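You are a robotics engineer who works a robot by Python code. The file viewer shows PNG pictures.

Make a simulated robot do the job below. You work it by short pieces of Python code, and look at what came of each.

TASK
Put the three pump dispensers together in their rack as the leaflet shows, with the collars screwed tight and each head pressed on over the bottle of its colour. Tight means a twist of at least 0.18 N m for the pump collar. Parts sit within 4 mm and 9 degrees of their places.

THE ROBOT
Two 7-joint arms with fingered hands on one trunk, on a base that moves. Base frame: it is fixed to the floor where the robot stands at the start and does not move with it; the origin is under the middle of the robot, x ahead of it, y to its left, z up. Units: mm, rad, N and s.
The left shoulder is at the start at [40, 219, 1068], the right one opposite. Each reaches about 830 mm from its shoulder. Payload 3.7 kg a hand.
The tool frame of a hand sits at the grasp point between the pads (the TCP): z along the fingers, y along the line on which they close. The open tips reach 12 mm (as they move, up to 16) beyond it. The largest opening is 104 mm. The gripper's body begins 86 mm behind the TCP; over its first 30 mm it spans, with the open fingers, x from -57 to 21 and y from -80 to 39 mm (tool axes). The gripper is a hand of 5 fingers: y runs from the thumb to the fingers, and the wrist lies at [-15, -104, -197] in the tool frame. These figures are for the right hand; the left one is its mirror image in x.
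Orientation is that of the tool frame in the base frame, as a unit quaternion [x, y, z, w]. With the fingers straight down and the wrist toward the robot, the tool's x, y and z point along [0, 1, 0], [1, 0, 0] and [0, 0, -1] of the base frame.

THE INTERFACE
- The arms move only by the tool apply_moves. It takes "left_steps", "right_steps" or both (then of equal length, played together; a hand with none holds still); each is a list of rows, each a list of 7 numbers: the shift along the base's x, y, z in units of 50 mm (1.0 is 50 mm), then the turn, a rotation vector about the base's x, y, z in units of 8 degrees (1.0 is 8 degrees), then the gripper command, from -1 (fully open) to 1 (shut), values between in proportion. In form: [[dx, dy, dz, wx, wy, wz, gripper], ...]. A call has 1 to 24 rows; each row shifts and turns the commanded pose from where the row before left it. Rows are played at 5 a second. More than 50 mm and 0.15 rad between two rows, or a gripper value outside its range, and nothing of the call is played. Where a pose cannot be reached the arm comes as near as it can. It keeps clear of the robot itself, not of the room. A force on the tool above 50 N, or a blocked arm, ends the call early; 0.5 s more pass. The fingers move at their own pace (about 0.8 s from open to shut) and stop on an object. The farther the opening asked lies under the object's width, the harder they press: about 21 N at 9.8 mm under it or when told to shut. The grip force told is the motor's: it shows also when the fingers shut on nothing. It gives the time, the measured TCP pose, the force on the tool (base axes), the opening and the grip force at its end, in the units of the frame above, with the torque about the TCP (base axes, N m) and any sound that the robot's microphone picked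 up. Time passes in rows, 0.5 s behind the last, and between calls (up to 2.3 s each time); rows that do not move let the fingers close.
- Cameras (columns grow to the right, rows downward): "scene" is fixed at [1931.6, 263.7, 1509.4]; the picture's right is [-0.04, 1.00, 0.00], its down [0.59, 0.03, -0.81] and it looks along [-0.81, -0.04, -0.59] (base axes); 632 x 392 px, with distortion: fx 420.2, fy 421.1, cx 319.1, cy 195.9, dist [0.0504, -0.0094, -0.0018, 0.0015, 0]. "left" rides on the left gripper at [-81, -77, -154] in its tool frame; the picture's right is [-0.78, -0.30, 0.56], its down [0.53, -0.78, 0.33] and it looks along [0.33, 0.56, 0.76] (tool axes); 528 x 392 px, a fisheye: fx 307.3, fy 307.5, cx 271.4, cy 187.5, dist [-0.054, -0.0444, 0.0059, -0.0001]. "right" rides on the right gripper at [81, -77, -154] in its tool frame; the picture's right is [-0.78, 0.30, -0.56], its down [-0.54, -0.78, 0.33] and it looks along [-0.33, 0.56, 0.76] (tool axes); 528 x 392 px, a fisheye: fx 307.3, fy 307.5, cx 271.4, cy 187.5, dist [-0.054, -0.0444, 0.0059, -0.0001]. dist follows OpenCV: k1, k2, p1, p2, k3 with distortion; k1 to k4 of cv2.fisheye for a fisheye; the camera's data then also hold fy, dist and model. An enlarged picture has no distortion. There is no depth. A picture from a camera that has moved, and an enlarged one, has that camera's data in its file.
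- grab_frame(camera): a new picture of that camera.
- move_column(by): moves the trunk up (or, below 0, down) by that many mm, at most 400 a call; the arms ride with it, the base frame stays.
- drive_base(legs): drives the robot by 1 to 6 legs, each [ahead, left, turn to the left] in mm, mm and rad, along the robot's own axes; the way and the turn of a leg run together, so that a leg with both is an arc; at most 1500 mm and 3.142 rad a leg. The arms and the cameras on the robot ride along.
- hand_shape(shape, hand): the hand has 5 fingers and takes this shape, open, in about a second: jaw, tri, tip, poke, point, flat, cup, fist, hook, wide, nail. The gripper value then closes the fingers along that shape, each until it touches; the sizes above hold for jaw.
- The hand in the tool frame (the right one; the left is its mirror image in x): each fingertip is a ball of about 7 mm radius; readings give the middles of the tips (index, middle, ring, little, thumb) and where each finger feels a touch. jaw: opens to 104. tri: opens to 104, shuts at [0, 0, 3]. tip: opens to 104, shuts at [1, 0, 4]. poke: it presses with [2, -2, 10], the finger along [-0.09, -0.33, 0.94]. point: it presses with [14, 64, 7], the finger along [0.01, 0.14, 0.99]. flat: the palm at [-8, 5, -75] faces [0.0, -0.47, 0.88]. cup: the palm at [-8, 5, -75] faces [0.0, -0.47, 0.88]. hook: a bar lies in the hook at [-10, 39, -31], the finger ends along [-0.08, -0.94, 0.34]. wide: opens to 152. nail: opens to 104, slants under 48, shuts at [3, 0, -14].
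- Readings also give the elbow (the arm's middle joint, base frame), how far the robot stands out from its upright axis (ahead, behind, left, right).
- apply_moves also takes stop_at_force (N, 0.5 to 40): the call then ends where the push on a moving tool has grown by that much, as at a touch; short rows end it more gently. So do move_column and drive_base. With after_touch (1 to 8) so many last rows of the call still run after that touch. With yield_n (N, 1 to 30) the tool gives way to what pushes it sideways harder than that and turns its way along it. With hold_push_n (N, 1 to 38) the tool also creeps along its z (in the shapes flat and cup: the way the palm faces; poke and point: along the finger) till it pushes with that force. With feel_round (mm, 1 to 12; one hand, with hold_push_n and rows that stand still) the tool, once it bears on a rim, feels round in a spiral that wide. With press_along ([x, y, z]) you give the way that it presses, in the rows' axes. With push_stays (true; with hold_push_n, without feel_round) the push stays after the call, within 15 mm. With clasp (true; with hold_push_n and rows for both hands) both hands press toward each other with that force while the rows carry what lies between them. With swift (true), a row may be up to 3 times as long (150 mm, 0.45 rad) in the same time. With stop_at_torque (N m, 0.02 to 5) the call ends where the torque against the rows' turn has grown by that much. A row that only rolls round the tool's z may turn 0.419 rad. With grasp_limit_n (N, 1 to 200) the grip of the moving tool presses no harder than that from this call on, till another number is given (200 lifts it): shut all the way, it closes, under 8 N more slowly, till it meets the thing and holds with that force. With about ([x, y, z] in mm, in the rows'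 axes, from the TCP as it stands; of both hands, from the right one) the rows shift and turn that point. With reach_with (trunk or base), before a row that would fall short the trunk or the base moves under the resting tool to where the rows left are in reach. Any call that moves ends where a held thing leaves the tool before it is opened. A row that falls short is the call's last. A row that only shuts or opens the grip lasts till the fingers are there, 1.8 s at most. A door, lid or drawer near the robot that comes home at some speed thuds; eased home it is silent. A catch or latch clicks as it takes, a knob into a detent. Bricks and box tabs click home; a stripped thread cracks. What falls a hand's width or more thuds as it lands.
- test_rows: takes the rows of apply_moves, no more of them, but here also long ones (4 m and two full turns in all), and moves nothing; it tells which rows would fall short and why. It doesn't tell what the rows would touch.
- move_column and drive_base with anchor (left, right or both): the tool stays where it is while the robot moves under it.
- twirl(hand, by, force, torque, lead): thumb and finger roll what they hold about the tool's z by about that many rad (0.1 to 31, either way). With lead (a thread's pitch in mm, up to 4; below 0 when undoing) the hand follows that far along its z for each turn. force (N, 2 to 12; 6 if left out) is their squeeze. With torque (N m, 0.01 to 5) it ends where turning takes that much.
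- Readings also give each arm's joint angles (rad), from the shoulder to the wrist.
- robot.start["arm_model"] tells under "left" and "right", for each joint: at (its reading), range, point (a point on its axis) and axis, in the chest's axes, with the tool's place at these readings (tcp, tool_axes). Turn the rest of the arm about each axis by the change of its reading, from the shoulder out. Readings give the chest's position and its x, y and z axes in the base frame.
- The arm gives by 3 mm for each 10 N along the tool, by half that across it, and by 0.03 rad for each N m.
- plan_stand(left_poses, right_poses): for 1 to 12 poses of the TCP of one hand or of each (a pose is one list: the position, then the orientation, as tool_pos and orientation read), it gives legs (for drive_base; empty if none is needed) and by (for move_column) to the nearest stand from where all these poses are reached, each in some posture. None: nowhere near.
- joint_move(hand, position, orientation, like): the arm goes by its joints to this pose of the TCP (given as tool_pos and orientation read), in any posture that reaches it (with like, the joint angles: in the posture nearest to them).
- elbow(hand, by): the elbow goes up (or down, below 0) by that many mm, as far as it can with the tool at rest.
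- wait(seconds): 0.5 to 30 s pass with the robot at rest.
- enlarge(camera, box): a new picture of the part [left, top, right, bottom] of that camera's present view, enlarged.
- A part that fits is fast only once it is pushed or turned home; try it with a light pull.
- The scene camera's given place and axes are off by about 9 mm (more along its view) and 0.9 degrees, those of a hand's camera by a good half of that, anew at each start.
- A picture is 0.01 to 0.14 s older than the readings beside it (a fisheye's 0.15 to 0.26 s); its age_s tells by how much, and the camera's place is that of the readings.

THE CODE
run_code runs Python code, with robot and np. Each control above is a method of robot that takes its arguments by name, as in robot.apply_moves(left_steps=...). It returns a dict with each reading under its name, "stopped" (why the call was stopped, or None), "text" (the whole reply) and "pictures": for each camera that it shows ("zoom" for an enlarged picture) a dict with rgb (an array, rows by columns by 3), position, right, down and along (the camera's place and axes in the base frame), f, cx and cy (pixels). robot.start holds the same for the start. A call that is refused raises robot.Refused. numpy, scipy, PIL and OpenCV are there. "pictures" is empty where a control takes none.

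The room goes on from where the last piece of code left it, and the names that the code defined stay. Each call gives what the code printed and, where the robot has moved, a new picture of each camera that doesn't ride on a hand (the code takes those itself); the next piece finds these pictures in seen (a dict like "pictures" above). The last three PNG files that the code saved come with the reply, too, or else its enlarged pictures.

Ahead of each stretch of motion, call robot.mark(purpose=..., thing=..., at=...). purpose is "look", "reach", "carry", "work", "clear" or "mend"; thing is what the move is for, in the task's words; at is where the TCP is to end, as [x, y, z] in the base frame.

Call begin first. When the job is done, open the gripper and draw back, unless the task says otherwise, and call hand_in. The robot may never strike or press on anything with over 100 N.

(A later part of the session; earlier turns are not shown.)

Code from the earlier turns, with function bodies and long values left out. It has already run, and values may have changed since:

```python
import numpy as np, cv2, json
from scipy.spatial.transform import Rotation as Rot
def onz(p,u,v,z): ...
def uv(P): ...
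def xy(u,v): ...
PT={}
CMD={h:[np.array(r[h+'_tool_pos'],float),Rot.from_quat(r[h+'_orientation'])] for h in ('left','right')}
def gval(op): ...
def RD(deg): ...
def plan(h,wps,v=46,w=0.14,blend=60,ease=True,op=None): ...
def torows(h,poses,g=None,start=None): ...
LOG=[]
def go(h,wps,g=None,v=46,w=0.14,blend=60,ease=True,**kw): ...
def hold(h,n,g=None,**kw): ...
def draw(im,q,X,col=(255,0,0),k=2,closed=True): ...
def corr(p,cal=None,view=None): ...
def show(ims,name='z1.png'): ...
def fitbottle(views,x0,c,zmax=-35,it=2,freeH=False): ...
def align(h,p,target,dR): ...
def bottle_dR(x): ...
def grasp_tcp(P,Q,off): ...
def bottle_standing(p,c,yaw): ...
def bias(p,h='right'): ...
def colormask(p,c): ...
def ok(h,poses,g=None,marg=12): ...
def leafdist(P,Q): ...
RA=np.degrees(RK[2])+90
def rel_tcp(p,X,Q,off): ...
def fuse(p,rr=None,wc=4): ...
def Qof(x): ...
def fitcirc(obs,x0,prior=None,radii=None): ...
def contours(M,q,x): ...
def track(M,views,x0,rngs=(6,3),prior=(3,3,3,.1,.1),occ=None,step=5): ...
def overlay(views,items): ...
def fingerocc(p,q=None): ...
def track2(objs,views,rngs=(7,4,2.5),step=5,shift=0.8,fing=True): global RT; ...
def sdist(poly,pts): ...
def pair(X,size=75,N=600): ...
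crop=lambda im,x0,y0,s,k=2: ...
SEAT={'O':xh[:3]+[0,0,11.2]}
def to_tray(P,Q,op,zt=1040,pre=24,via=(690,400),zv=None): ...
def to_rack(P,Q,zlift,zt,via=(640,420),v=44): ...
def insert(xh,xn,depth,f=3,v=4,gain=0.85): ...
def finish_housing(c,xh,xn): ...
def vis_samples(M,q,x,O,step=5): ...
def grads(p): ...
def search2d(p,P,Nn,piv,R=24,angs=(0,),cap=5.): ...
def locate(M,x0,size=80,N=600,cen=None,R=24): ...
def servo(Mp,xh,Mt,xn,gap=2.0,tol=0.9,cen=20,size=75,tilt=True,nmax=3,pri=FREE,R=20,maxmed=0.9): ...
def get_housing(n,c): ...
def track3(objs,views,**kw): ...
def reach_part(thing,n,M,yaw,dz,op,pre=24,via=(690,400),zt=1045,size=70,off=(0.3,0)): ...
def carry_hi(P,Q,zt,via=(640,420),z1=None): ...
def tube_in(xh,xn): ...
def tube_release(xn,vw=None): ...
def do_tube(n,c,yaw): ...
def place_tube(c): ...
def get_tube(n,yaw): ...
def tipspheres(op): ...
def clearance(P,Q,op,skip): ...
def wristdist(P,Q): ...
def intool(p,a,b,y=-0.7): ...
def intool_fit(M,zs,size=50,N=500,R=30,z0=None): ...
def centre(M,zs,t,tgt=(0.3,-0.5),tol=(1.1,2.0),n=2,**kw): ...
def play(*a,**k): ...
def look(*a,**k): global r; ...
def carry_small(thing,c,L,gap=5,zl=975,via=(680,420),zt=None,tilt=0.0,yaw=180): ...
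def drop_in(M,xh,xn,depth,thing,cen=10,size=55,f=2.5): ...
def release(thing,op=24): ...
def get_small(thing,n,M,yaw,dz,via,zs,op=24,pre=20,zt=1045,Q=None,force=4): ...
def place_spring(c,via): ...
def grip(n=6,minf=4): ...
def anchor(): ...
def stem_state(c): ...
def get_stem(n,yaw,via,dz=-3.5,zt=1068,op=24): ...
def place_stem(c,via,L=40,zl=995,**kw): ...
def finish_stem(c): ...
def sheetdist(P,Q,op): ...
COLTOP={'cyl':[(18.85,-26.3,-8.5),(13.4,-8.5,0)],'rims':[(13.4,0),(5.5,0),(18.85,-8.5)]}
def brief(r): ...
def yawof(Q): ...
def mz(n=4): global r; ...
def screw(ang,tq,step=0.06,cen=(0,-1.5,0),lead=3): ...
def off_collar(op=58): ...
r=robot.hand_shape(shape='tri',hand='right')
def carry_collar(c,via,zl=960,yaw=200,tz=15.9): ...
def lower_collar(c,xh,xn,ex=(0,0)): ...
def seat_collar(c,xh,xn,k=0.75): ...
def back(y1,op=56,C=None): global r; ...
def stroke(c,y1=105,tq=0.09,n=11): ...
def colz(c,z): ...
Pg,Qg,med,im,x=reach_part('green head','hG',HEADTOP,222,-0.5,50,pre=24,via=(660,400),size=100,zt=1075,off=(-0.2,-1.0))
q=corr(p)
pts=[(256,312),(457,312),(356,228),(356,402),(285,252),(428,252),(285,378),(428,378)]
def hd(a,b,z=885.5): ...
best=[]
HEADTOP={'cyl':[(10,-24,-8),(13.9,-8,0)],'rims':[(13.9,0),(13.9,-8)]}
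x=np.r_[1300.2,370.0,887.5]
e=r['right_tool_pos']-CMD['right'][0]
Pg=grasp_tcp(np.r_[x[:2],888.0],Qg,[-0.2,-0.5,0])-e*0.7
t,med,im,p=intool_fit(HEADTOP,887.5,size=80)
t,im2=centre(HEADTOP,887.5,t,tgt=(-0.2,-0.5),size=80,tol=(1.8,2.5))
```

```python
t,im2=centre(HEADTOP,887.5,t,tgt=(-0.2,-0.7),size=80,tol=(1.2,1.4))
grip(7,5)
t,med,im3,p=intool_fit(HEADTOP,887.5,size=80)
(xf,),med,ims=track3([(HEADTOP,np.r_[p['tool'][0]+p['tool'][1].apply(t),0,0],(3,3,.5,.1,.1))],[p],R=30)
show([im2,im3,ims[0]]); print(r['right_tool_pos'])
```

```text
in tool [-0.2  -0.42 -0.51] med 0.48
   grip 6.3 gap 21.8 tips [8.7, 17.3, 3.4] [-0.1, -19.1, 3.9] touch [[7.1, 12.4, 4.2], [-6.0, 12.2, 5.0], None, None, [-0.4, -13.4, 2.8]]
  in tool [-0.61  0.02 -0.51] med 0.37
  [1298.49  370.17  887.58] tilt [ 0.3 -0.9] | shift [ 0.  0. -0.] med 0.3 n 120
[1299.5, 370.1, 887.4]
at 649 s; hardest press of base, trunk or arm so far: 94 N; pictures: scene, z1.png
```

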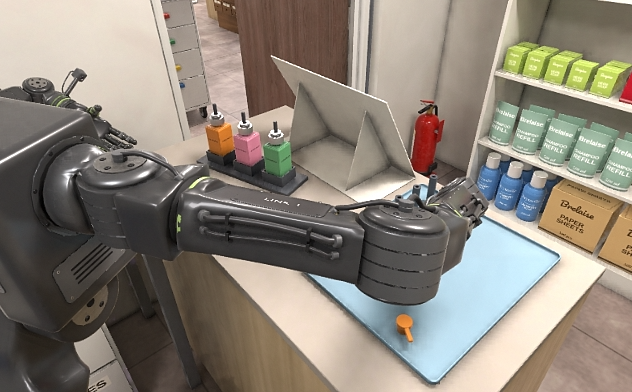

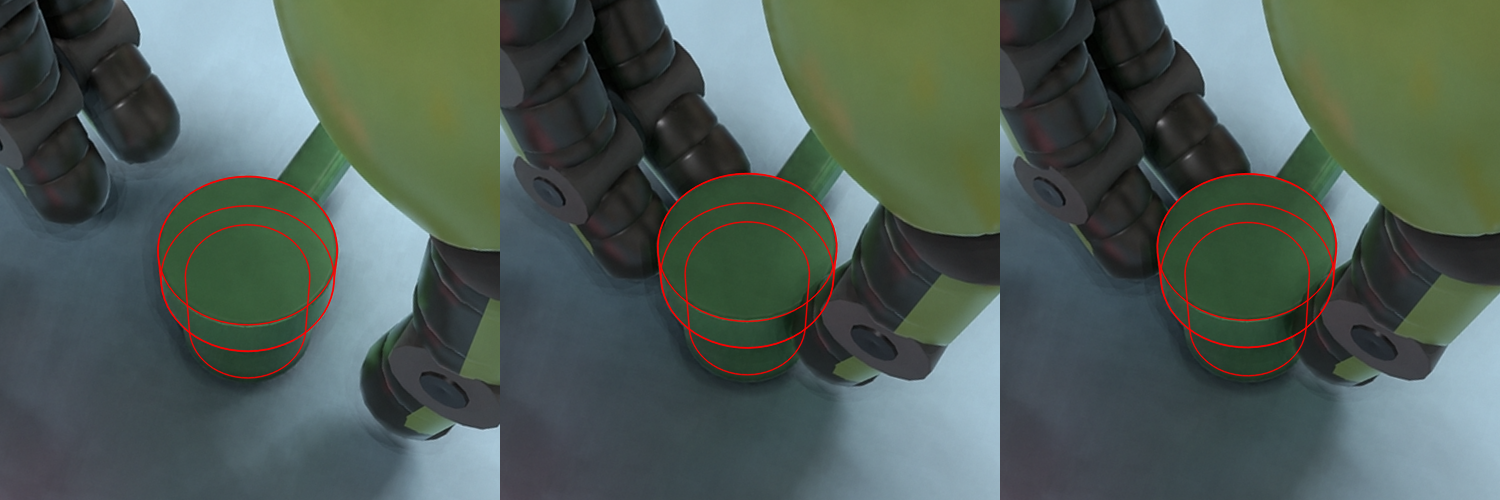

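```python
HEADTOP={'cyl':[(10.8,-24,-8),(13.9,-8,0)],'rims':[(13.9,0),(13.9,-8)]}
HEAD={'cyl':[(10.8,0,16),(13.9,16,24)],'rims':[(13.9,24),(13.9,16)]}
STEMOUT={'cyl':[(4.45,-27.5,-0.8)],'rims':[]}
def carry_head(c,thing,yaw,via,toff,zl=965,gap=7,pt=(0,0)):
    Qp=Rot.from_rotvec([*pt,0])*RD(yaw); Pp=grasp_tcp(np.r_[SEAT[c][:2],1038.7+gap],Qp,toff); zt=Pp[2]+14
    robot.mark(purpose='carry',thing=thing,at=(Pp-[0,0,gap+12]).tolist())
    p=CMD['right'][0]; Qm=RD((yawof(CMD['right'][1])+yaw)/2)
    wps=[(np.r_[p[:2],zl],None),(np.r_[xy(*via),zt-3],Qm),(np.r_[Pp[:2],zt],Qp),(Pp,None)]
    poses=plan('right',wps,v=42,blend=[25,70,10])
    for P,Q in poses:
        for k in 'OPG':
            if np.linalg.norm(P[:2]-SEAT[k][:2])<80: assert P[2]>Pp[2]-1,(P,k)
    play('right',ok('right',poses),grasp_limit_n=14)
    assert not r['stopped']
def head_fit(c,zb,size=90,cen=30):
    vw=pair(SEAT[c]+[0,0,cen],size)
    (xh,xs,xc),med,ims=track3([(HEAD,np.r_[SEAT[c][:2],zb,0,0],(3,3,3,.03,.03)),(STEMOUT,np.r_[SEAT[c][:2],1038.7,0,0],(3,3,1,.02,.02)),(COLTOP,np.r_[SEAT[c][:2],1010.3,0,0],(3,3,1,.01,.01))],vw,R=26)
    print('  head-stem',xh[:3]-xs[:3],'stem-collar',xs[:3]-xc[:3]); return xh,xs,xc,ims,vw
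SEAT['G']=np.r_[997.0,89.8,1007]
e=r['right_tool_pos']-CMD['right'][0]; CMD['right'][0]=CMD['right'][0]+e*0.5
carry_head('G','green head',231.2,(640,420),[-0.6,0,23.5])
xh,xs,xc,ims,vw=head_fit('G',1045.7); show(ims); print(r['right_fingertips'],r['right_touch'])
```

```text
leaflet clearance 74
[15 rows] t=653.3 pos=[ 998.5   88.9 1068.1] err=[ 1.03 -0.52 -1.1 ] rot_err=[ -3.  -1. -12.] F=[0.3, 1.1, 0.3] M=[0.03, 0.01, 0.0] gap=18.6 grip=13.8 elbow=[1340.  254. 1232.]
  [ 998.79   88.85 1044.13] tilt [1.4 0.8] | [ 998.56   89.29 1038.4 ] tilt [-0.1 -0.3] | [ 998.43   88.2  1010.02] tilt [-0.   0.2] | shift [ 1.64 -0.58 -1.35] med 0.53 n 763
  head-stem [ 0.23 -0.44  5.73] stem-collar [ 0.14  1.09 28.39]
[[9.3, 15.7, 3.5], [-8.5, 15.2, 4.8], [-25.3, -4.4, -67.0], [-37.5, -5.1, -70.6], [1.1, -19.0, 3.1]] [[6.3, 11.2, 4.0], [-6.2, 11.3, 4.0], None, None, [0.2, -14.1, 2.9]]
at 654 s; hardest press of base, trunk or arm so far: 94 N; pictures: scene, z1.png
```

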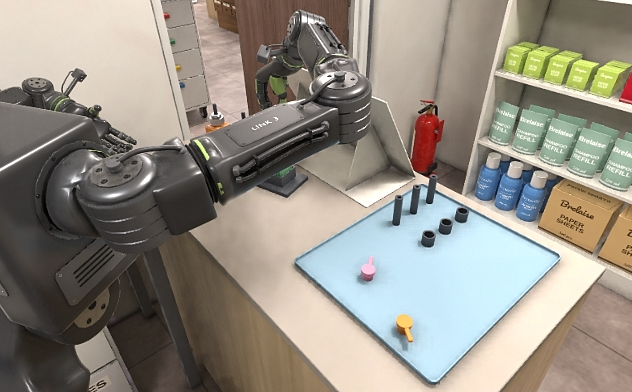

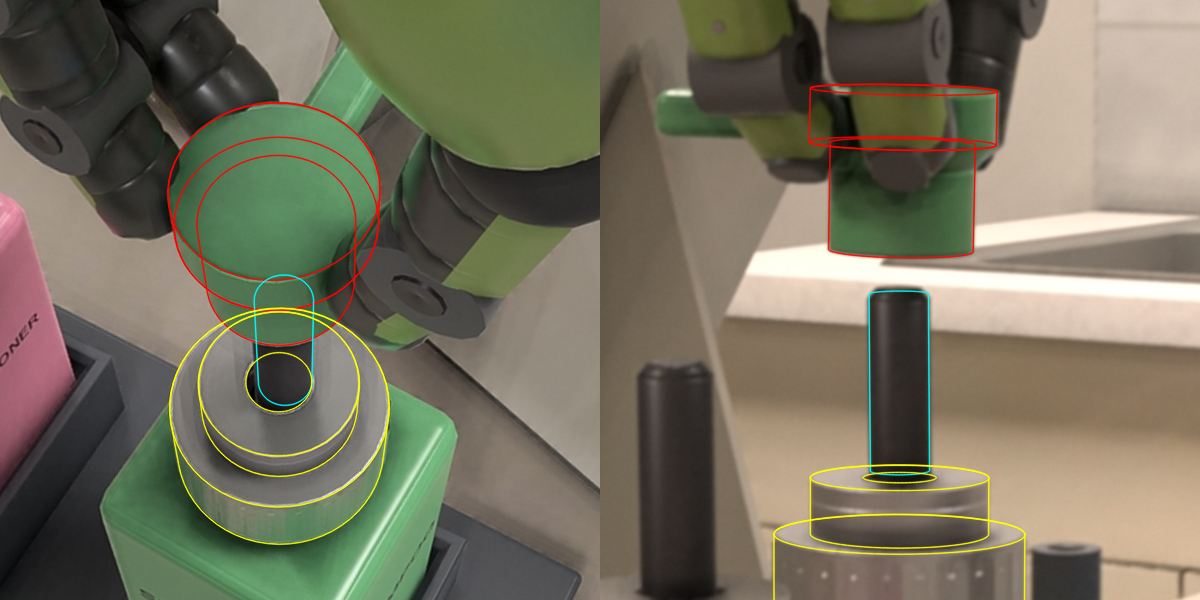

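```python
big=look('right',xh[:3]+[-14,8,23],50,700); q=corr(big)
im=big['rgb'].copy()
def spout_lines(im,q,C,ang,ztop,w=4.2,L=(14,39)):
    d=np.r_[np.cos(np.radians(ang)),np.sin(np.radians(ang)),0]; n=np.r_[-d[1],d[0],0]; C=np.r_[C[:2],ztop]
    return draw(im,q,np.array([C+d*L[0]+n*w,C+d*L[1]+n*w,C+d*L[1]-n*w,C+d*L[0]-n*w]),(255,0,0),1)
top=xh[:3]+Qof(xh).apply([0,0,24])
o=spout_lines(im,q,top,151.2,top[2]-1.2)
show([im if o is None else o]); print(RA if 'RA' in globals() else None)
```

```text
151.20331604617675
at 654 s; hardest press of base, trunk or arm so far: 94 N; pictures: z1.png
```

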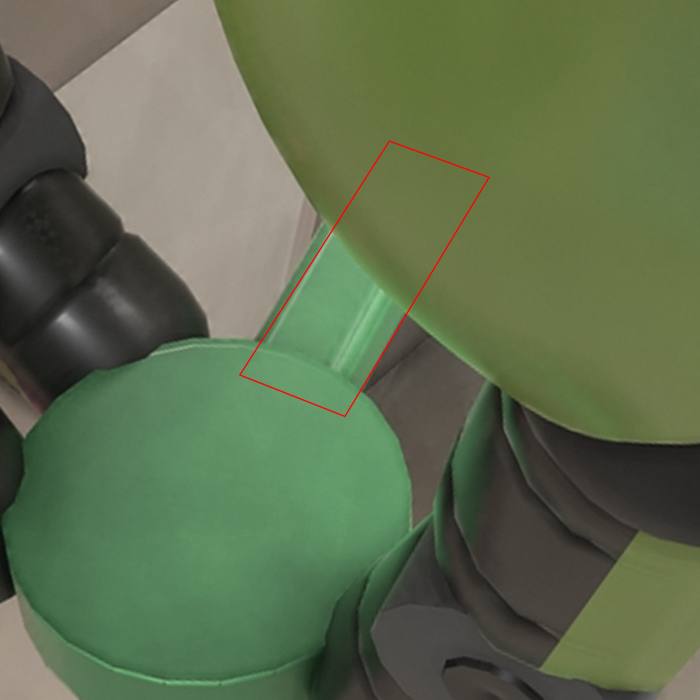

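```python
def head_down(xh,xs,dyaw=0,k=0.6,depth=16,f=3):
    dR=Rot.from_rotvec([0,0,np.radians(dyaw)])*Rot.from_rotvec(-k*np.r_[xh[3:],0])
    Pn,Qn=align('right',xh[:3],np.r_[xh[:2]+(xs[:2]-xh[:2])*0.8,xs[2]+2.5],dR)
    z0=r['right_tool_pos'][2]
    go('right',[(Pn,Qn),(Pn-[0,0,2.5+depth],None)],v=3.5,w=0.05,blend=0.1,ease=False,stop_at_force=f)
    zb=xh[2]-(z0-r['right_tool_pos'][2]); print('  bottom at',round(zb,1),'below stem top by',round(xs[2]-zb,1)); return zb
zb=head_down(xh,xs,dyaw=-2)
vw=pair(SEAT['G']+[0,0,28],90); print(r['right_mean force'])
(xh2,),med,ims=track3([(HEAD,np.r_[xs[:2],zb,0,0],(3,3,3,.03,.03))],vw,R=26); show(ims)
```

```text
[7 rows] t=655.6 pos=[ 996.3   90.8 1057. ] err=[-0.8   0.61  0.  ] rot_err=[-2. -1. -3.] F=[-0.3, 0.0, -0.2] M=[0.0, -0.01, 0.03] gap=19.0 grip=14.1 elbow=[1339.  254. 1225.]
    ["stopped in row 6 (right hand): the force on the tool changed by as much as was asked; the commanded pose now lies on the row's line, as far along as the tool got"]
  bottom at 1033.0 below stem top by 5.4
[0.01, -0.26, 0.31]
  [ 996.76   90.33 1033.41] tilt [-0.3 -0.2] | shift [ 0. -0. -0.] med 0.84 n 190
at 656 s; hardest press of base, trunk or arm so far: 94 N; pictures: scene, z1.png
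```

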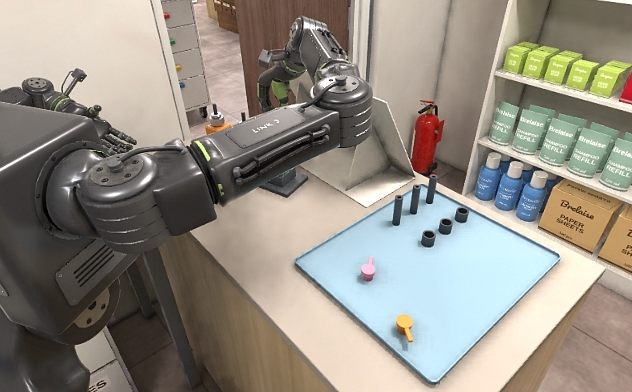

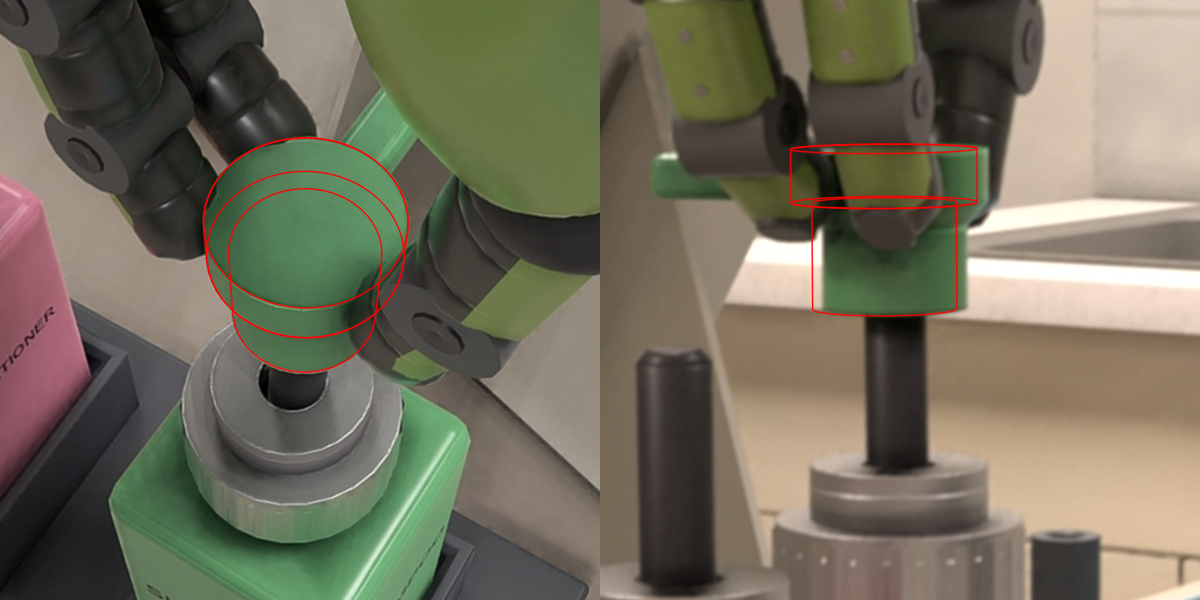

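```python
robot.mark(purpose='work',thing='green head',at=(CMD['right'][0]-[0,0,12]).tolist())
z0=r['right_tool_pos'][2]
go('right',[(CMD['right'][0]-[0,0,20],None)],v=2.5,ease=False,stop_at_force=14,grasp_limit_n=20)
print('  went',z0-r['right_tool_pos'][2],r['right_touch'])
vw=pair(SEAT['G']+[0,0,24],90); print(r['right_mean force'])
(xh2,),med,ims=track3([(HEAD,np.r_[998,89.5,1033.4-(z0-r['right_tool_pos'][2]),0,0],(3,3,3,.03,.03))],vw,R=26); show(ims)
```

```text
[8 rows] t=658.6 pos=[ 995.5   88.4 1048.6] err=[-1.6  -1.79  0.  ] rot_err=[-5.  2. -3.] F=[0.3, -1.2, 4.6] M=[0.01, 0.02, 0.0] gap=17.1 grip=20.2 elbow=[1338.  254. 1218.]
    ['heard: snap', "stopped in row 8 (right hand): the force on the tool changed by as much as was asked; the commanded pose now lies on the row's line, as far along as the tool got"]
  went 8.700000000000045 [[8.3, 11.6, 4.3], [-6.3, 10.7, 2.8], None, None, [0.6, -13.5, 3.1]]
[0.52, -0.28, 3.58]
  [ 996.62   89.65 1025.33] tilt [-0.2 -0.5] | shift [ 0. -0. -0.] med 0.73 n 187
at 659 s; hardest press of base, trunk or arm so far: 94 N; pictures: scene, z1.png
```

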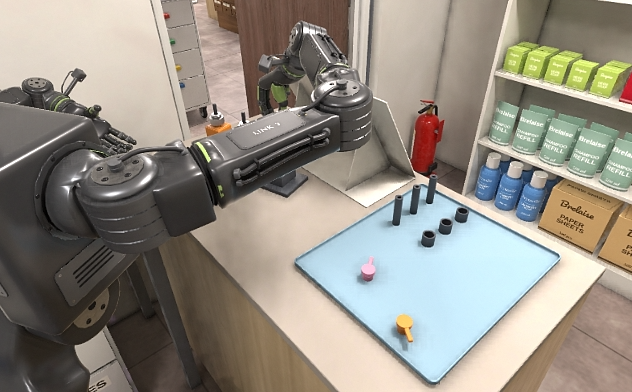

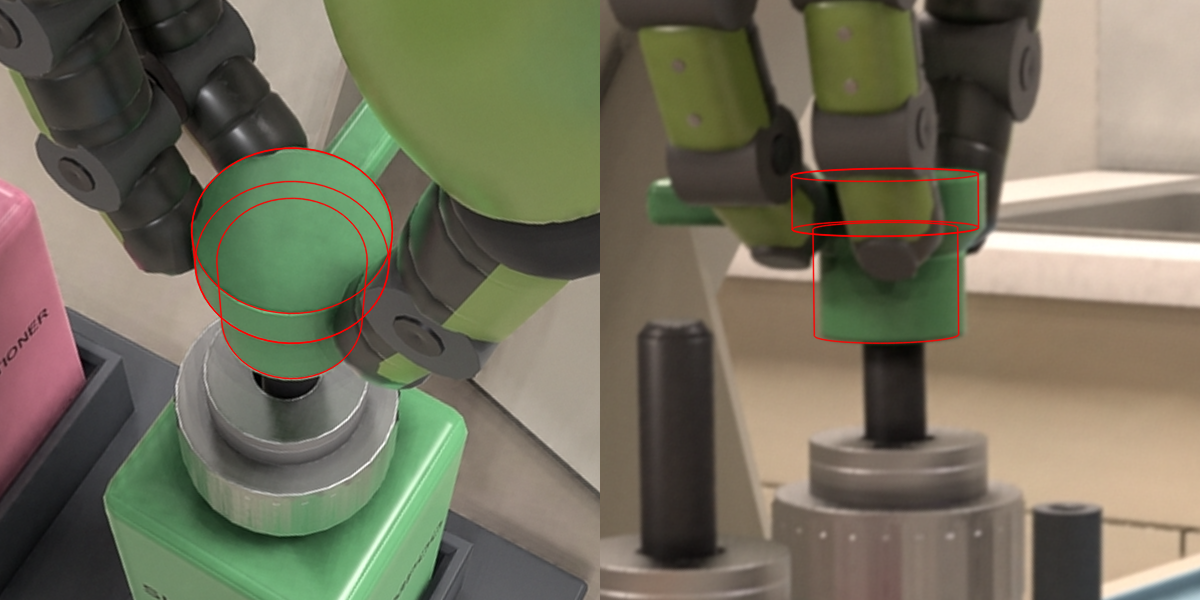

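```python
p=CMD['right'][0]
robot.mark(purpose='clear',thing='green head',at=[p[0],p[1],1085])
hold('right',1,g=gval(50),quiet=True)
go('right',[(np.r_[p[:2],1085],None)],v=20)
vw=pair(SEAT['G']+[0,0,28],100)
(xh2,xc),med,ims=track3([(HEAD,np.r_[997.5,89.5,1028,0,0],(3,3,3,.03,.03)),(COLTOP,np.r_[997.5,89,1010.3,0,0],(3,3,1,.01,.01))],vw,R=26); print(xh2[:3]-xc[:3])
q=corr(vw[0]); top=xh2[:3]+Qof(xh2).apply([0,0,24]); im=ims[0].copy(); o=spout_lines(im,q,top,151.2,top[2]-1.2)
show([im if o is None else o,ims[1]])
```

```text
[2 rows] t=661.7 pos=[ 996.3   89.8 1082.9] err=[-0.8  -0.39 -2.1 ] rot_err=[-1.  5. -3.] F=[0.4, -0.5, 1.1] M=[-0.01, -0.02, 0.02] gap=50.4 grip=0.1 elbow=[1337.  252. 1232.]
  [ 997.78   89.13 1025.39] tilt [-0.2 -1.2] | [ 998.3    87.95 1010.12] tilt [-0.2  0.2] | shift [ 0.63  0.04 -0.74] med 0.53 n 792
[-0.52  1.18 15.26]
at 662 s; hardest press of base, trunk or arm so far: 94 N; pictures: scene, z1.png
```

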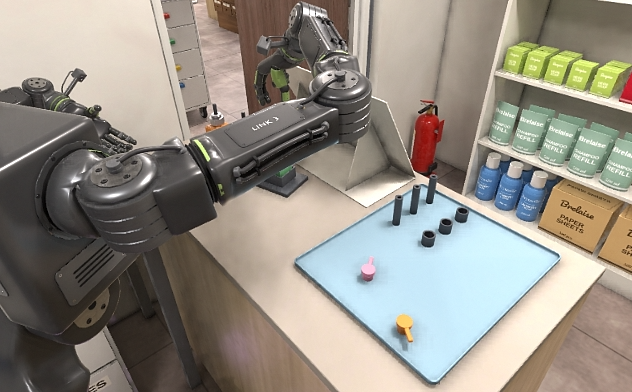

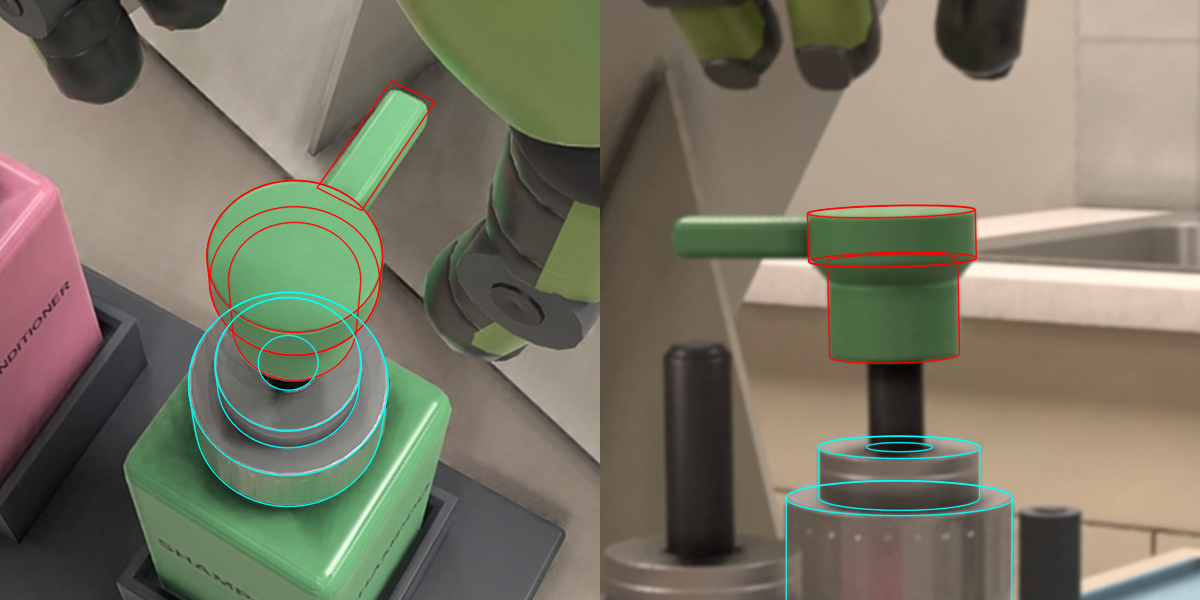

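```python
PT['hP'][2]=887.5; PT['hO'][2]=887.5
Pg,Qg,med,im,x=reach_part('pink head','hP',HEADTOP,244,0.0,50,pre=24,via=(620,420),size=100,zt=1080,off=(-0.2,-0.7))
p=look('right',x[:3],100,700); q=corr(p); im2=p['rgb'].copy(); o=spout_lines(im2,q,x,168,886.3)
print(PT['hP'],x,Pg); show([im]); show([im2 if o is None else o],'z2.png')
```

```text
leaflet clearance 78
[13 rows] t=665.2 pos=[1336.7  312.8  910.4] err=[ 1.71  0.56 -1.1 ] rot_err=[ 0.  0. -8.] F=[0.0, -0.1, 0.2] M=[0.01, -0.04, 0.0] gap=50.4 grip=0.0 elbow=[1632.  309. 1190.]
  [1331.66  311.6   887.5 ] tilt [ 0. -0.] | shift [ 0.  0. -0.] med 0.81 n 201
  moved by [-3.46 -1.36] bias [-0.85 -0.08  0.44]
[1335.12  312.96  887.5 ] [1331.66  311.6   887.5     0.     -0.  ] [1330.69  310.81  887.5 ]
at 666 s; hardest press of base, trunk or arm so far: 94 N; pictures: scene, z1.png, z2.png
```

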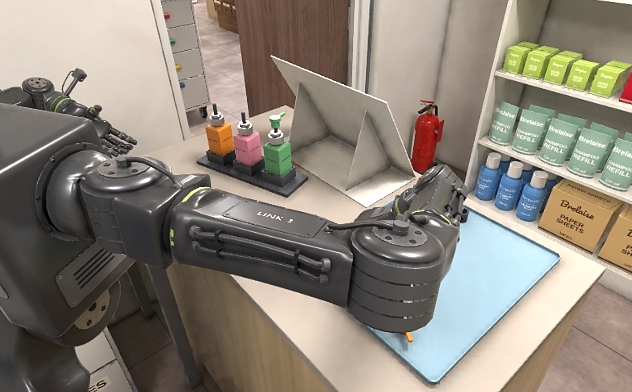

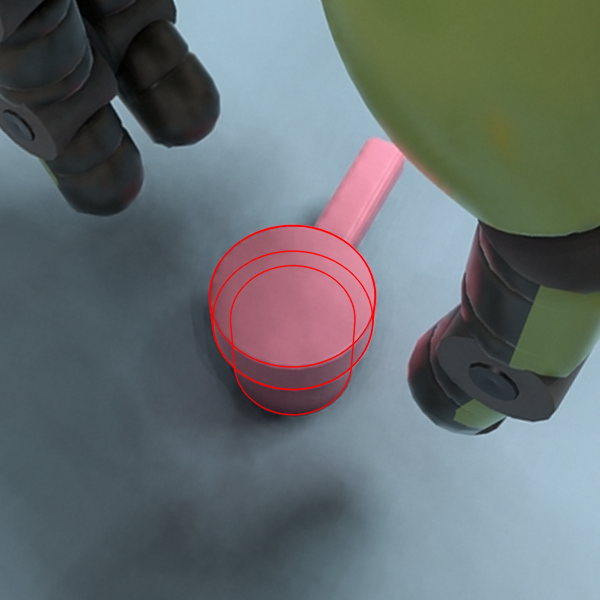

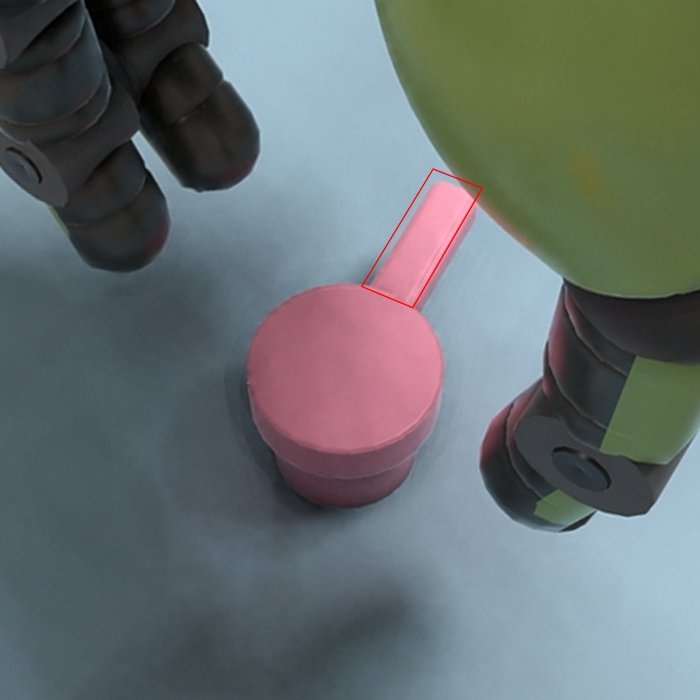

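```python
def take_head(x,p,Qg):
    tp,tq=p['tool']; t=tq.inv().apply(x[:3]-tp)-[-0.2,-0.7,0]
    P=CMD['right'][0]+Qg.apply([t[0],t[1],0]); P[2]=CMD['right'][0][2]-(r['right_tool_pos'][2]-887.6)
    go('right',[(P+[0,0,10],Qg),(P,None)],v=10,blend=6)
    t,med,im,p=intool_fit(HEADTOP,887.5,size=80)
    t,im2=centre(HEADTOP,887.5,t,tgt=(-0.2,-0.7),size=80,tol=(1.4,1.7),n=1)
    grip(7,5)
    t,med,im3,p=intool_fit(HEADTOP,887.5,size=80)
    (xf,),med,ims=track3([(HEADTOP,np.r_[p['tool'][0]+p['tool'][1].apply(t),0,0],(3,3,.5,.1,.1))],[p],R=30)
    show([im,im3,ims[0]]); print(r['right_tool_pos']); return t,xf
t,xf=take_head(x,p,Qg)
```

```text
[5 rows] t=667.5 pos=[1331.2  310.8  886.4] err=[ 0.52  0.01 -2.7 ] rot_err=[ 0.  0. -8.] F=[-0.7, 1.0, 0.3] M=[0.02, 0.0, -0.03] gap=50.4 grip=0.0 elbow=[1622.  313. 1191.]
  in tool [ 1.06 -2.88  0.6 ] med 0.67
  in tool [ 0.16 -0.75  0.63] med 0.76
   grip 5.7 gap 18.6 tips [9.2, 14.5, 4.7] [-0.5, -20.9, 3.4] touch [[6.8, 9.8, 4.5], [-6.1, 9.3, 3.6], None, None, [-1.0, -15.9, 3.2]]
  in tool [-0.87 -1.24  0.67] med 0.25
  [1332.86  313.24  887.72] tilt [0.8 2.5] | shift [-0.  0. -0.] med 0.48 n 144
[1332.4, 311.6, 885.4]
at 672 s; hardest press of base, trunk or arm so far: 94 N; pictures: scene, z1.png
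```

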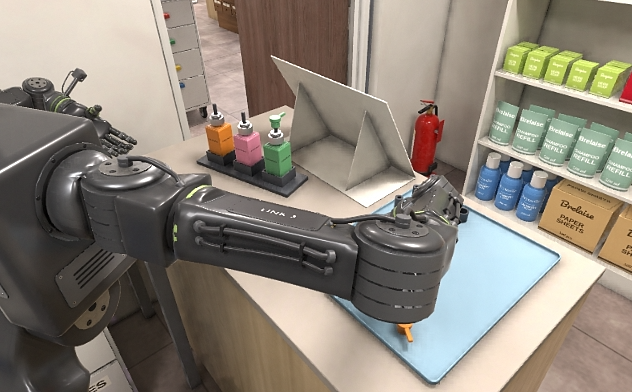

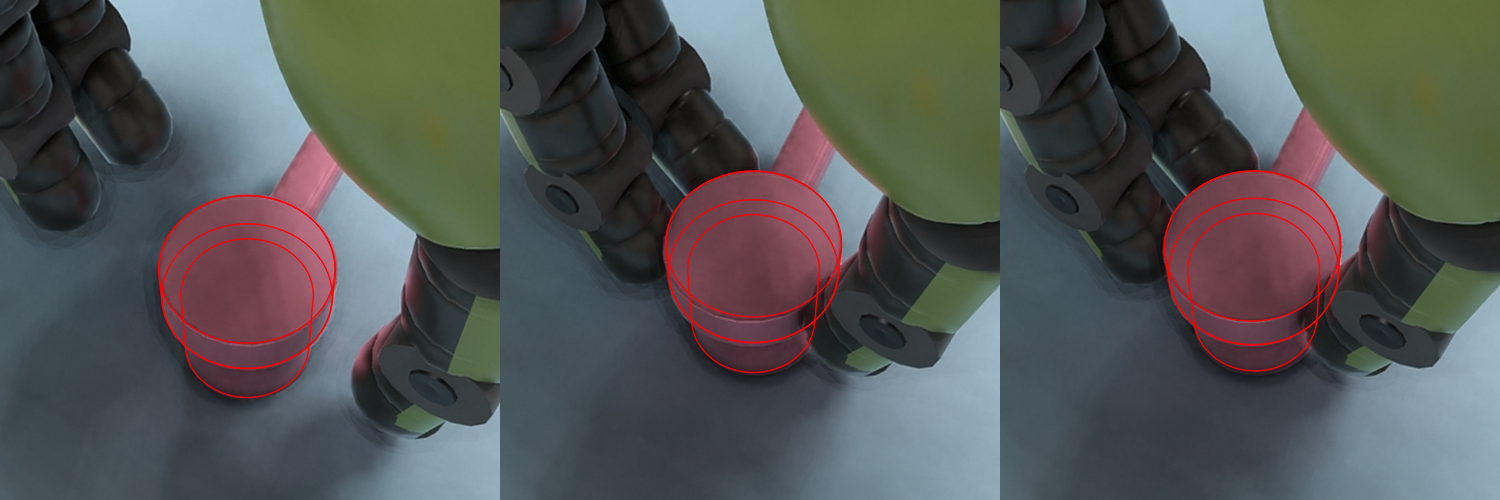

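```python
e=r['right_tool_pos']-CMD['right'][0]; CMD['right'][0]=CMD['right'][0]+e*0.7; LOG.clear()
SEAT['P']=np.r_[950.0,1.2,1007]
carry_head('P','pink head',227.5,(560,470),[-0.8,-1.6,22.5])
xh,xs,xc,ims,vw=head_fit('P',1045.7); show(ims); print(r['right_fingertips'],r['right_touch'])
big=look('right',xh[:3]+[-14,8,23],50,600); q=corr(big); im=big['rgb'].copy(); top=xh[:3]+Qof(xh).apply([0,0,24])
o=spout_lines(im,q,top,151.2,top[2]-1.2); show([im if o is None else o],'z2.png')
```

```text
leaflet clearance 102
[17 rows] t=675.5 pos=[ 949.2   -2.  1069.1] err=[-0.31 -1.48  0.9 ] rot_err=[-6.  0. -4.] F=[0.5, 0.4, 0.3] M=[-0.01, -0.01, -0.01] gap=15.2 grip=14.1 elbow=[1285.  194. 1232.]
  [ 951.61    0.41 1044.76] tilt [1.  1.2] | [ 949.87    0.32 1038.69] tilt [-0.1 -0.3] | [ 950.57    1.36 1009.97] tilt [0.  0.2] | shift [ 0.86 -0.19 -0.34] med 0.55 n 768
  head-stem [1.74 0.09 6.07] stem-collar [-0.7  -1.04 28.71]
[[9.1, 13.1, 4.3], [-9.7, 12.8, 4.3], [-25.4, -5.2, -65.0], [-36.9, -5.6, -71.5], [0.3, -21.6, 3.2]] [[7.2, 8.6, 3.6], [-6.5, 9.4, 4.6], None, None, [-0.4, -16.8, 3.5]]
at 676 s; hardest press of base, trunk or arm so far: 94 N; pictures: scene, z1.png, z2.png
```

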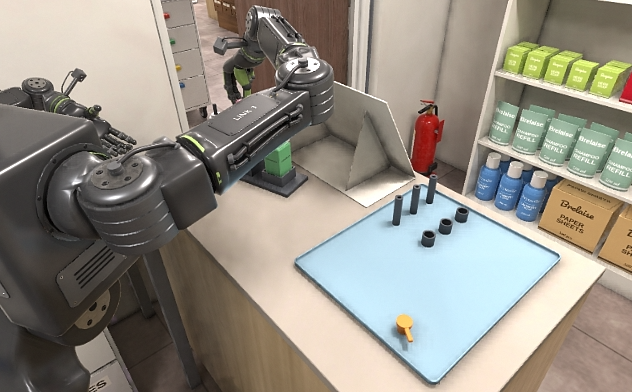

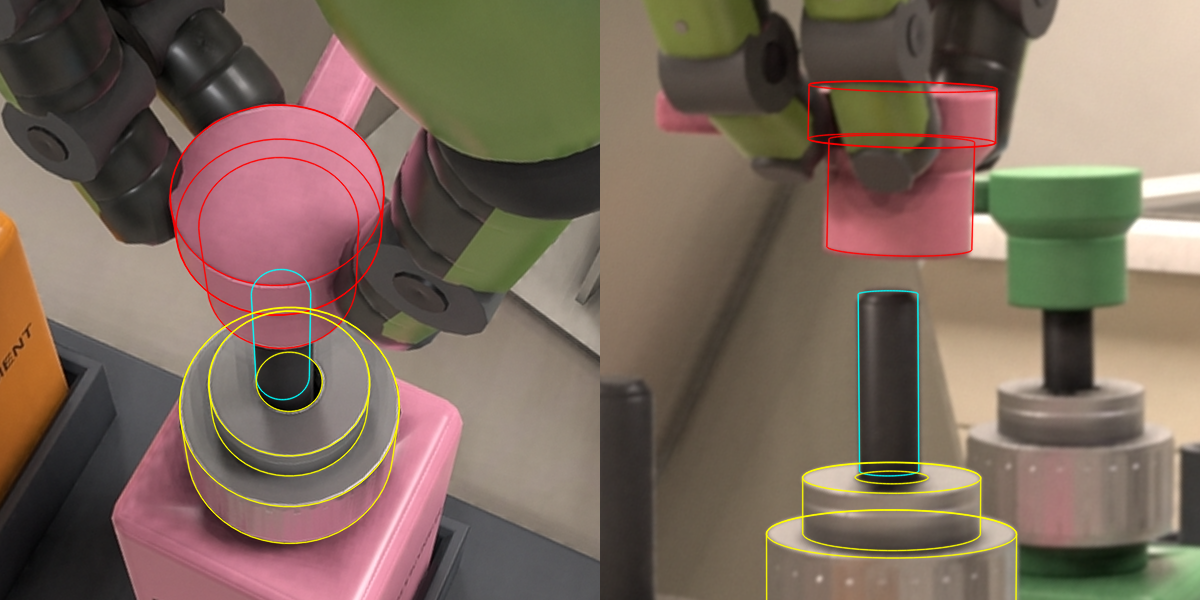

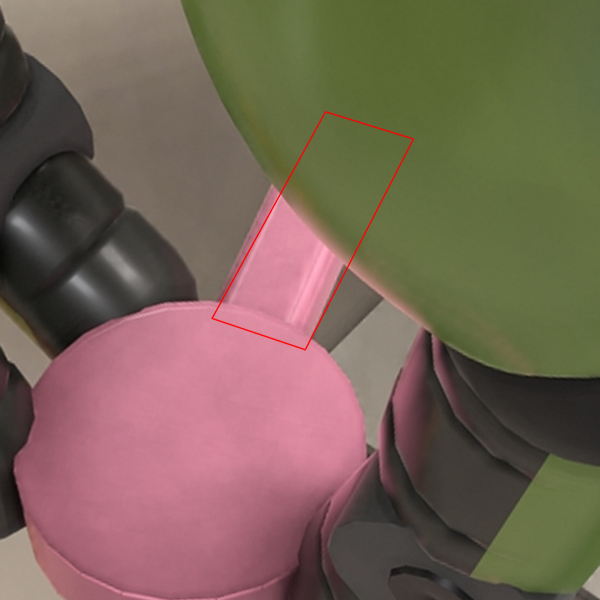

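```python
def press_head(c,thing,xs,zb):
    assert 3.0<xs[2]-zb<8.5,'not in the socket'
    robot.mark(purpose='work',thing=thing,at=(CMD['right'][0]-[0,0,9]).tolist())
    z0=r['right_tool_pos'][2]
    go('right',[(CMD['right'][0]-[0,0,20],None)],v=2.5,ease=False,stop_at_force=14,grasp_limit_n=20)
    snap='snap' in r['text']; print('  went',z0-r['right_tool_pos'][2],'snap',snap); return snap
zb=head_down(xh,xs,dyaw=-2.5)
snap=press_head('P','pink head',xs,zb)
vw=pair(SEAT['P']+[0,0,24],90); print(r['right_mean force'])
(xh2,),med,ims=track3([(HEAD,np.r_[xs[:2],1025.4,0,0],(3,3,3,.03,.03))],vw,R=26); show(ims)
```

```text
[7 rows] t=677.8 pos=[ 946.8   -2.5 1056.7] err=[-1.   -2.25  0.  ] rot_err=[-0.  1. -5.] F=[0.8, -0.3, 0.0] M=[-0.01, -0.03, 0.0] gap=15.2 grip=14.3 elbow=[1283.  197. 1229.]
    ["stopped in row 6 (right hand): the force on the tool changed by as much as was asked; the commanded pose now lies on the row's line, as far along as the tool got"]
  bottom at 1032.6 below stem top by 6.1
[8 rows] t=680.2 pos=[ 946.6   -2.  1049.2] err=[-1.2  -1.75  0.  ] rot_err=[-4.  9. -8.] F=[0.5, 0.0, 3.5] M=[-0.01, -0.05, 0.02] gap=14.2 grip=20.1 elbow=[1281.  196. 1222.]
    ['heard: snap', "stopped in row 8 (right hand): the force on the tool changed by as much as was asked; the commanded pose now lies on the row's line, as far along as the tool got"]
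  went 7.5 snap True
[0.24, -0.41, 3.91]
Traceback (most recent call last):
  File "code173", line 10, in <module>
    (xh2,),med,ims=track3([(HEAD,np.r_[xs[:2],1025.4,0,0],(3,3,3,.03,.03))],vw,R=26); show(ims)
                   ~~~~~~^^^^^^^^^^^^^^^^^^^^^^^^^^^^^^^^^^^^^^^^^^^^^^^^^^^^^^^^^^^
  File "code83", line 4, in track3
    kw.setdefault('rngs',(7,4,2)); return _t3(objs,views,**kw)
                                          ~~~^^^^^^^^^^^^^^^^^
  File "code81", line 52, in track3
    e=snap(p,c,lambda a:all(cv2.pointPolygonTest(o,(float(a[0]),float(a[1])),True)<-2 for o in oth+O),rng,step)
TypeError: 'bool' object is not callable
at 681 s; hardest press of base, trunk or arm so far: 94 N; pictures: scene, 1190_zoom.png, 1192_zoom.png
```

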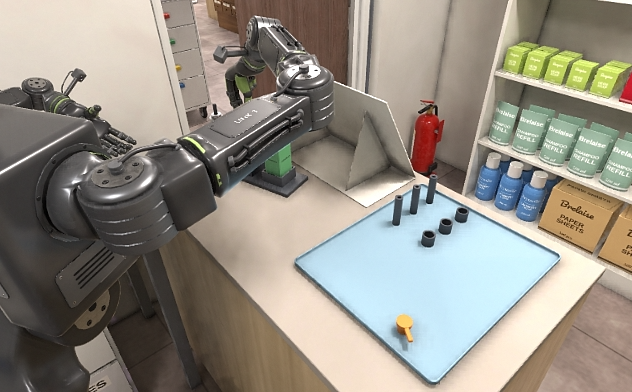

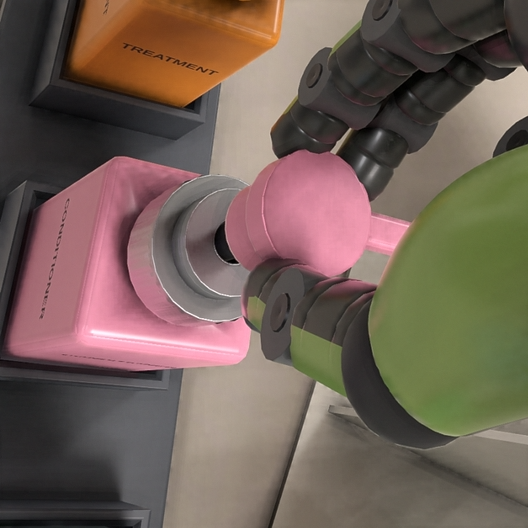

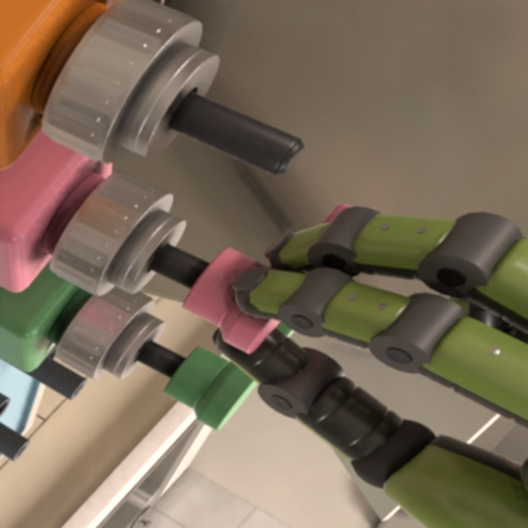

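```python
import linecache, ast
srcs=[]
for k,v in list(linecache.cache.items()):
    if k.startswith('code') and len(v)==4:
        s=''.join(v[2])
        if 'def snap(' in s and 'linecache' not in s:
            for nd in ast.parse(s).body:
                if isinstance(nd,ast.FunctionDef) and nd.name=='snap': srcs.append((int(k[4:]),ast.get_source_segment(s,nd)))
srcs.sort(); print([n for n,_ in srcs]); exec(srcs[-1][1],globals())
(xh2,),med,ims=track3([(HEAD,np.r_[xs[:2],1025.4,0,0],(3,3,3,.03,.03))],vw,R=26); show(ims)
```

```text
[47]
  [ 948.92    0.67 1025.76] tilt [-0.4 -0.8] | shift [ 0. -0. -0.] med 0.54 n 194
at 681 s; hardest press of base, trunk or arm so far: 94 N; pictures: z1.png
```

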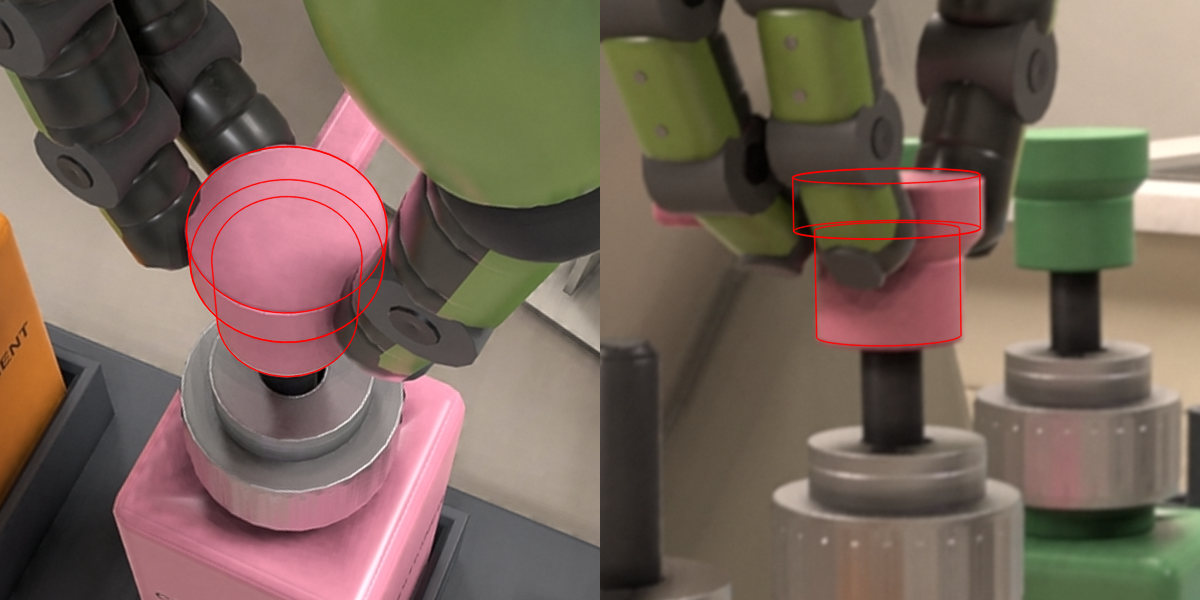

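```python
p=CMD['right'][0]
robot.mark(purpose='clear',thing='pink head',at=[p[0],p[1],1088])
hold('right',1,g=gval(50),quiet=True)
Pg,Qg,med,im,x=reach_part('orange head','hO',HEADTOP,84,0.0,50,pre=24,via=(620,470),size=100,zt=1092,off=(-0.2,-0.7))
p=look('right',x[:3],100,700); q=corr(p); im2=p['rgb'].copy(); o=spout_lines(im2,q,x,5.5,886.3)
print(PT['hO'],x,Pg,r['right_joint angles']); show([im]); show([im2 if o is None else o],'z2.png')
```

```text
leaflet clearance 98
Traceback (most recent call last):
  File "code84", line 6, in reach_part
    to_tray(Pg,Qg,op,pre=pre,via=via,zt=zt)
    ~~~~~~~^^^^^^^^^^^^^^^^^^^^^^^^^^^^^^^^
  File "code78", line 12, in to_tray
    poses=ok('right',plan('right',wps,v=49,blend=bl)); g=[GR['right']]*3+[gval(op)]
  File "code61", line 13, in ok
    print('leaflet clearance',round(d)); return _ok(h,poses,g)
                                                ~~~^^^^^^^^^^^
  File "code54", line 28, in ok
    if 'every row' not in t: raise RuntimeError(t)
                             ^^^^^^^^^^^^^^^^^^^^^
RuntimeError: right hand would fall short: row 14 (row 14: joint 4 at its end (1 is at the shoulder); short by 11.0 mm and 0.052 rad; another posture of the arm reaches the last pose; with reach_with the robot looks for a place from which the rows are in reach)
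at 683 s; hardest press of base, trunk or arm so far: 94 N; pictures: scene
```

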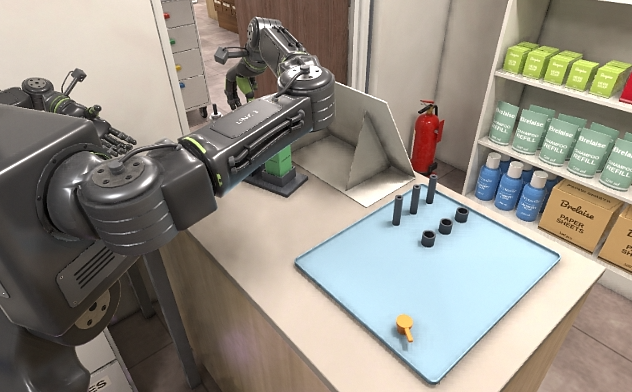

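```python
def tp_(poses):
    rows=torows('right',poses,-0.0); t=robot.test_rows(right_steps=rows[:24])['text'].split('\n')[0][:200]; return len(rows),t
Qg=RD(84); Pg=grasp_tcp(PT['hO'],Qg,[-0.2,-0.7,0]); c=CMD['right'][0]
opts={}
for nm,(v1,y1,z1,v2,y2,z2) in dict(a=((640,400),175,1085,(880,400),110,990),b=((640,400),175,1085,(900,420),100,970),c=((640,390),185,1085,(900,380),120,1000)).items():
    wps=[(np.r_[c[:2],1090],None),(np.r_[xy(*v1),z1],RD(y1)),(np.r_[xy(*v2),z2],RD(y2)),(Pg+[0,0,50],Qg),(Pg+[0,0,24],None)]
    opts[nm]=plan('right',wps,v=49,blend=[18,100,50,14]); print(nm,tp_(opts[nm]))
```

```text
a (22, 'every row is in reach')
b (22, 'every row is in reach')
c (23, 'every row is in reach')
at 683 s; hardest press of base, trunk or arm so far: 94 N; pictures: scene
```

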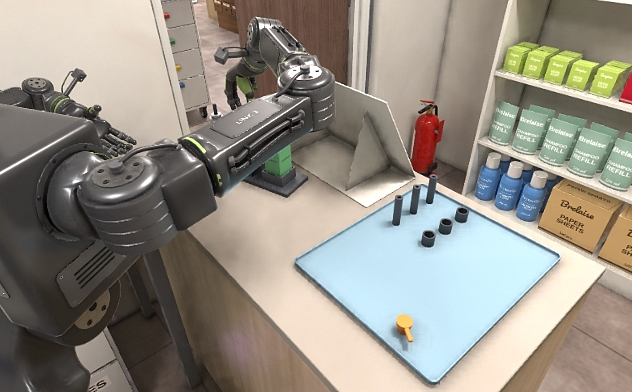

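```python
poses=opts['a']
for P,Q in poses:
    if np.linalg.norm(P[:2]-SEAT['G'][:2])<95: assert P[2]>1078,P
robot.mark(purpose='reach',thing='orange head',at=Pg.tolist())
play('right',ok('right',poses),g=gval(50))
x,med,p,im=locate(HEADTOP,np.r_[PT['hO'],0,0],size=100,R=30)
p=look('right',x[:3],100,700); q=corr(p); im2=p['rgb'].copy(); o=spout_lines(im2,q,x,5.5,886.3)
print(PT['hO'],x,Pg,r['right_joint angles']); show([im]); show([im2 if o is None else o],'z2.png')
```

```text
leaflet clearance 96
[22 rows] t=688.5 pos=[1452.   371.1  908.9] err=[-0.47 -0.62 -2.6 ] rot_err=[ 2. -0. -5.] F=[-0.1, -0.9, -0.9] M=[-0.01, -0.02, 0.0] gap=50.1 grip=0.1 elbow=[1748.  241. 1144.]
  [1456.14  372.67  887.5 ] tilt [ 0. -0.] | shift [-0. -0. -0.] med 0.51 n 169
[1452.59  371.    887.5 ] [1456.14  372.67  887.5     0.     -0.  ] [1452.47  371.72  887.5 ] [1.798, 2.1, -2.025, 2.32, 0.667, -1.539, 1.71]
at 689 s; hardest press of base, trunk or arm so far: 94 N; pictures: scene, z1.png, z2.png
```

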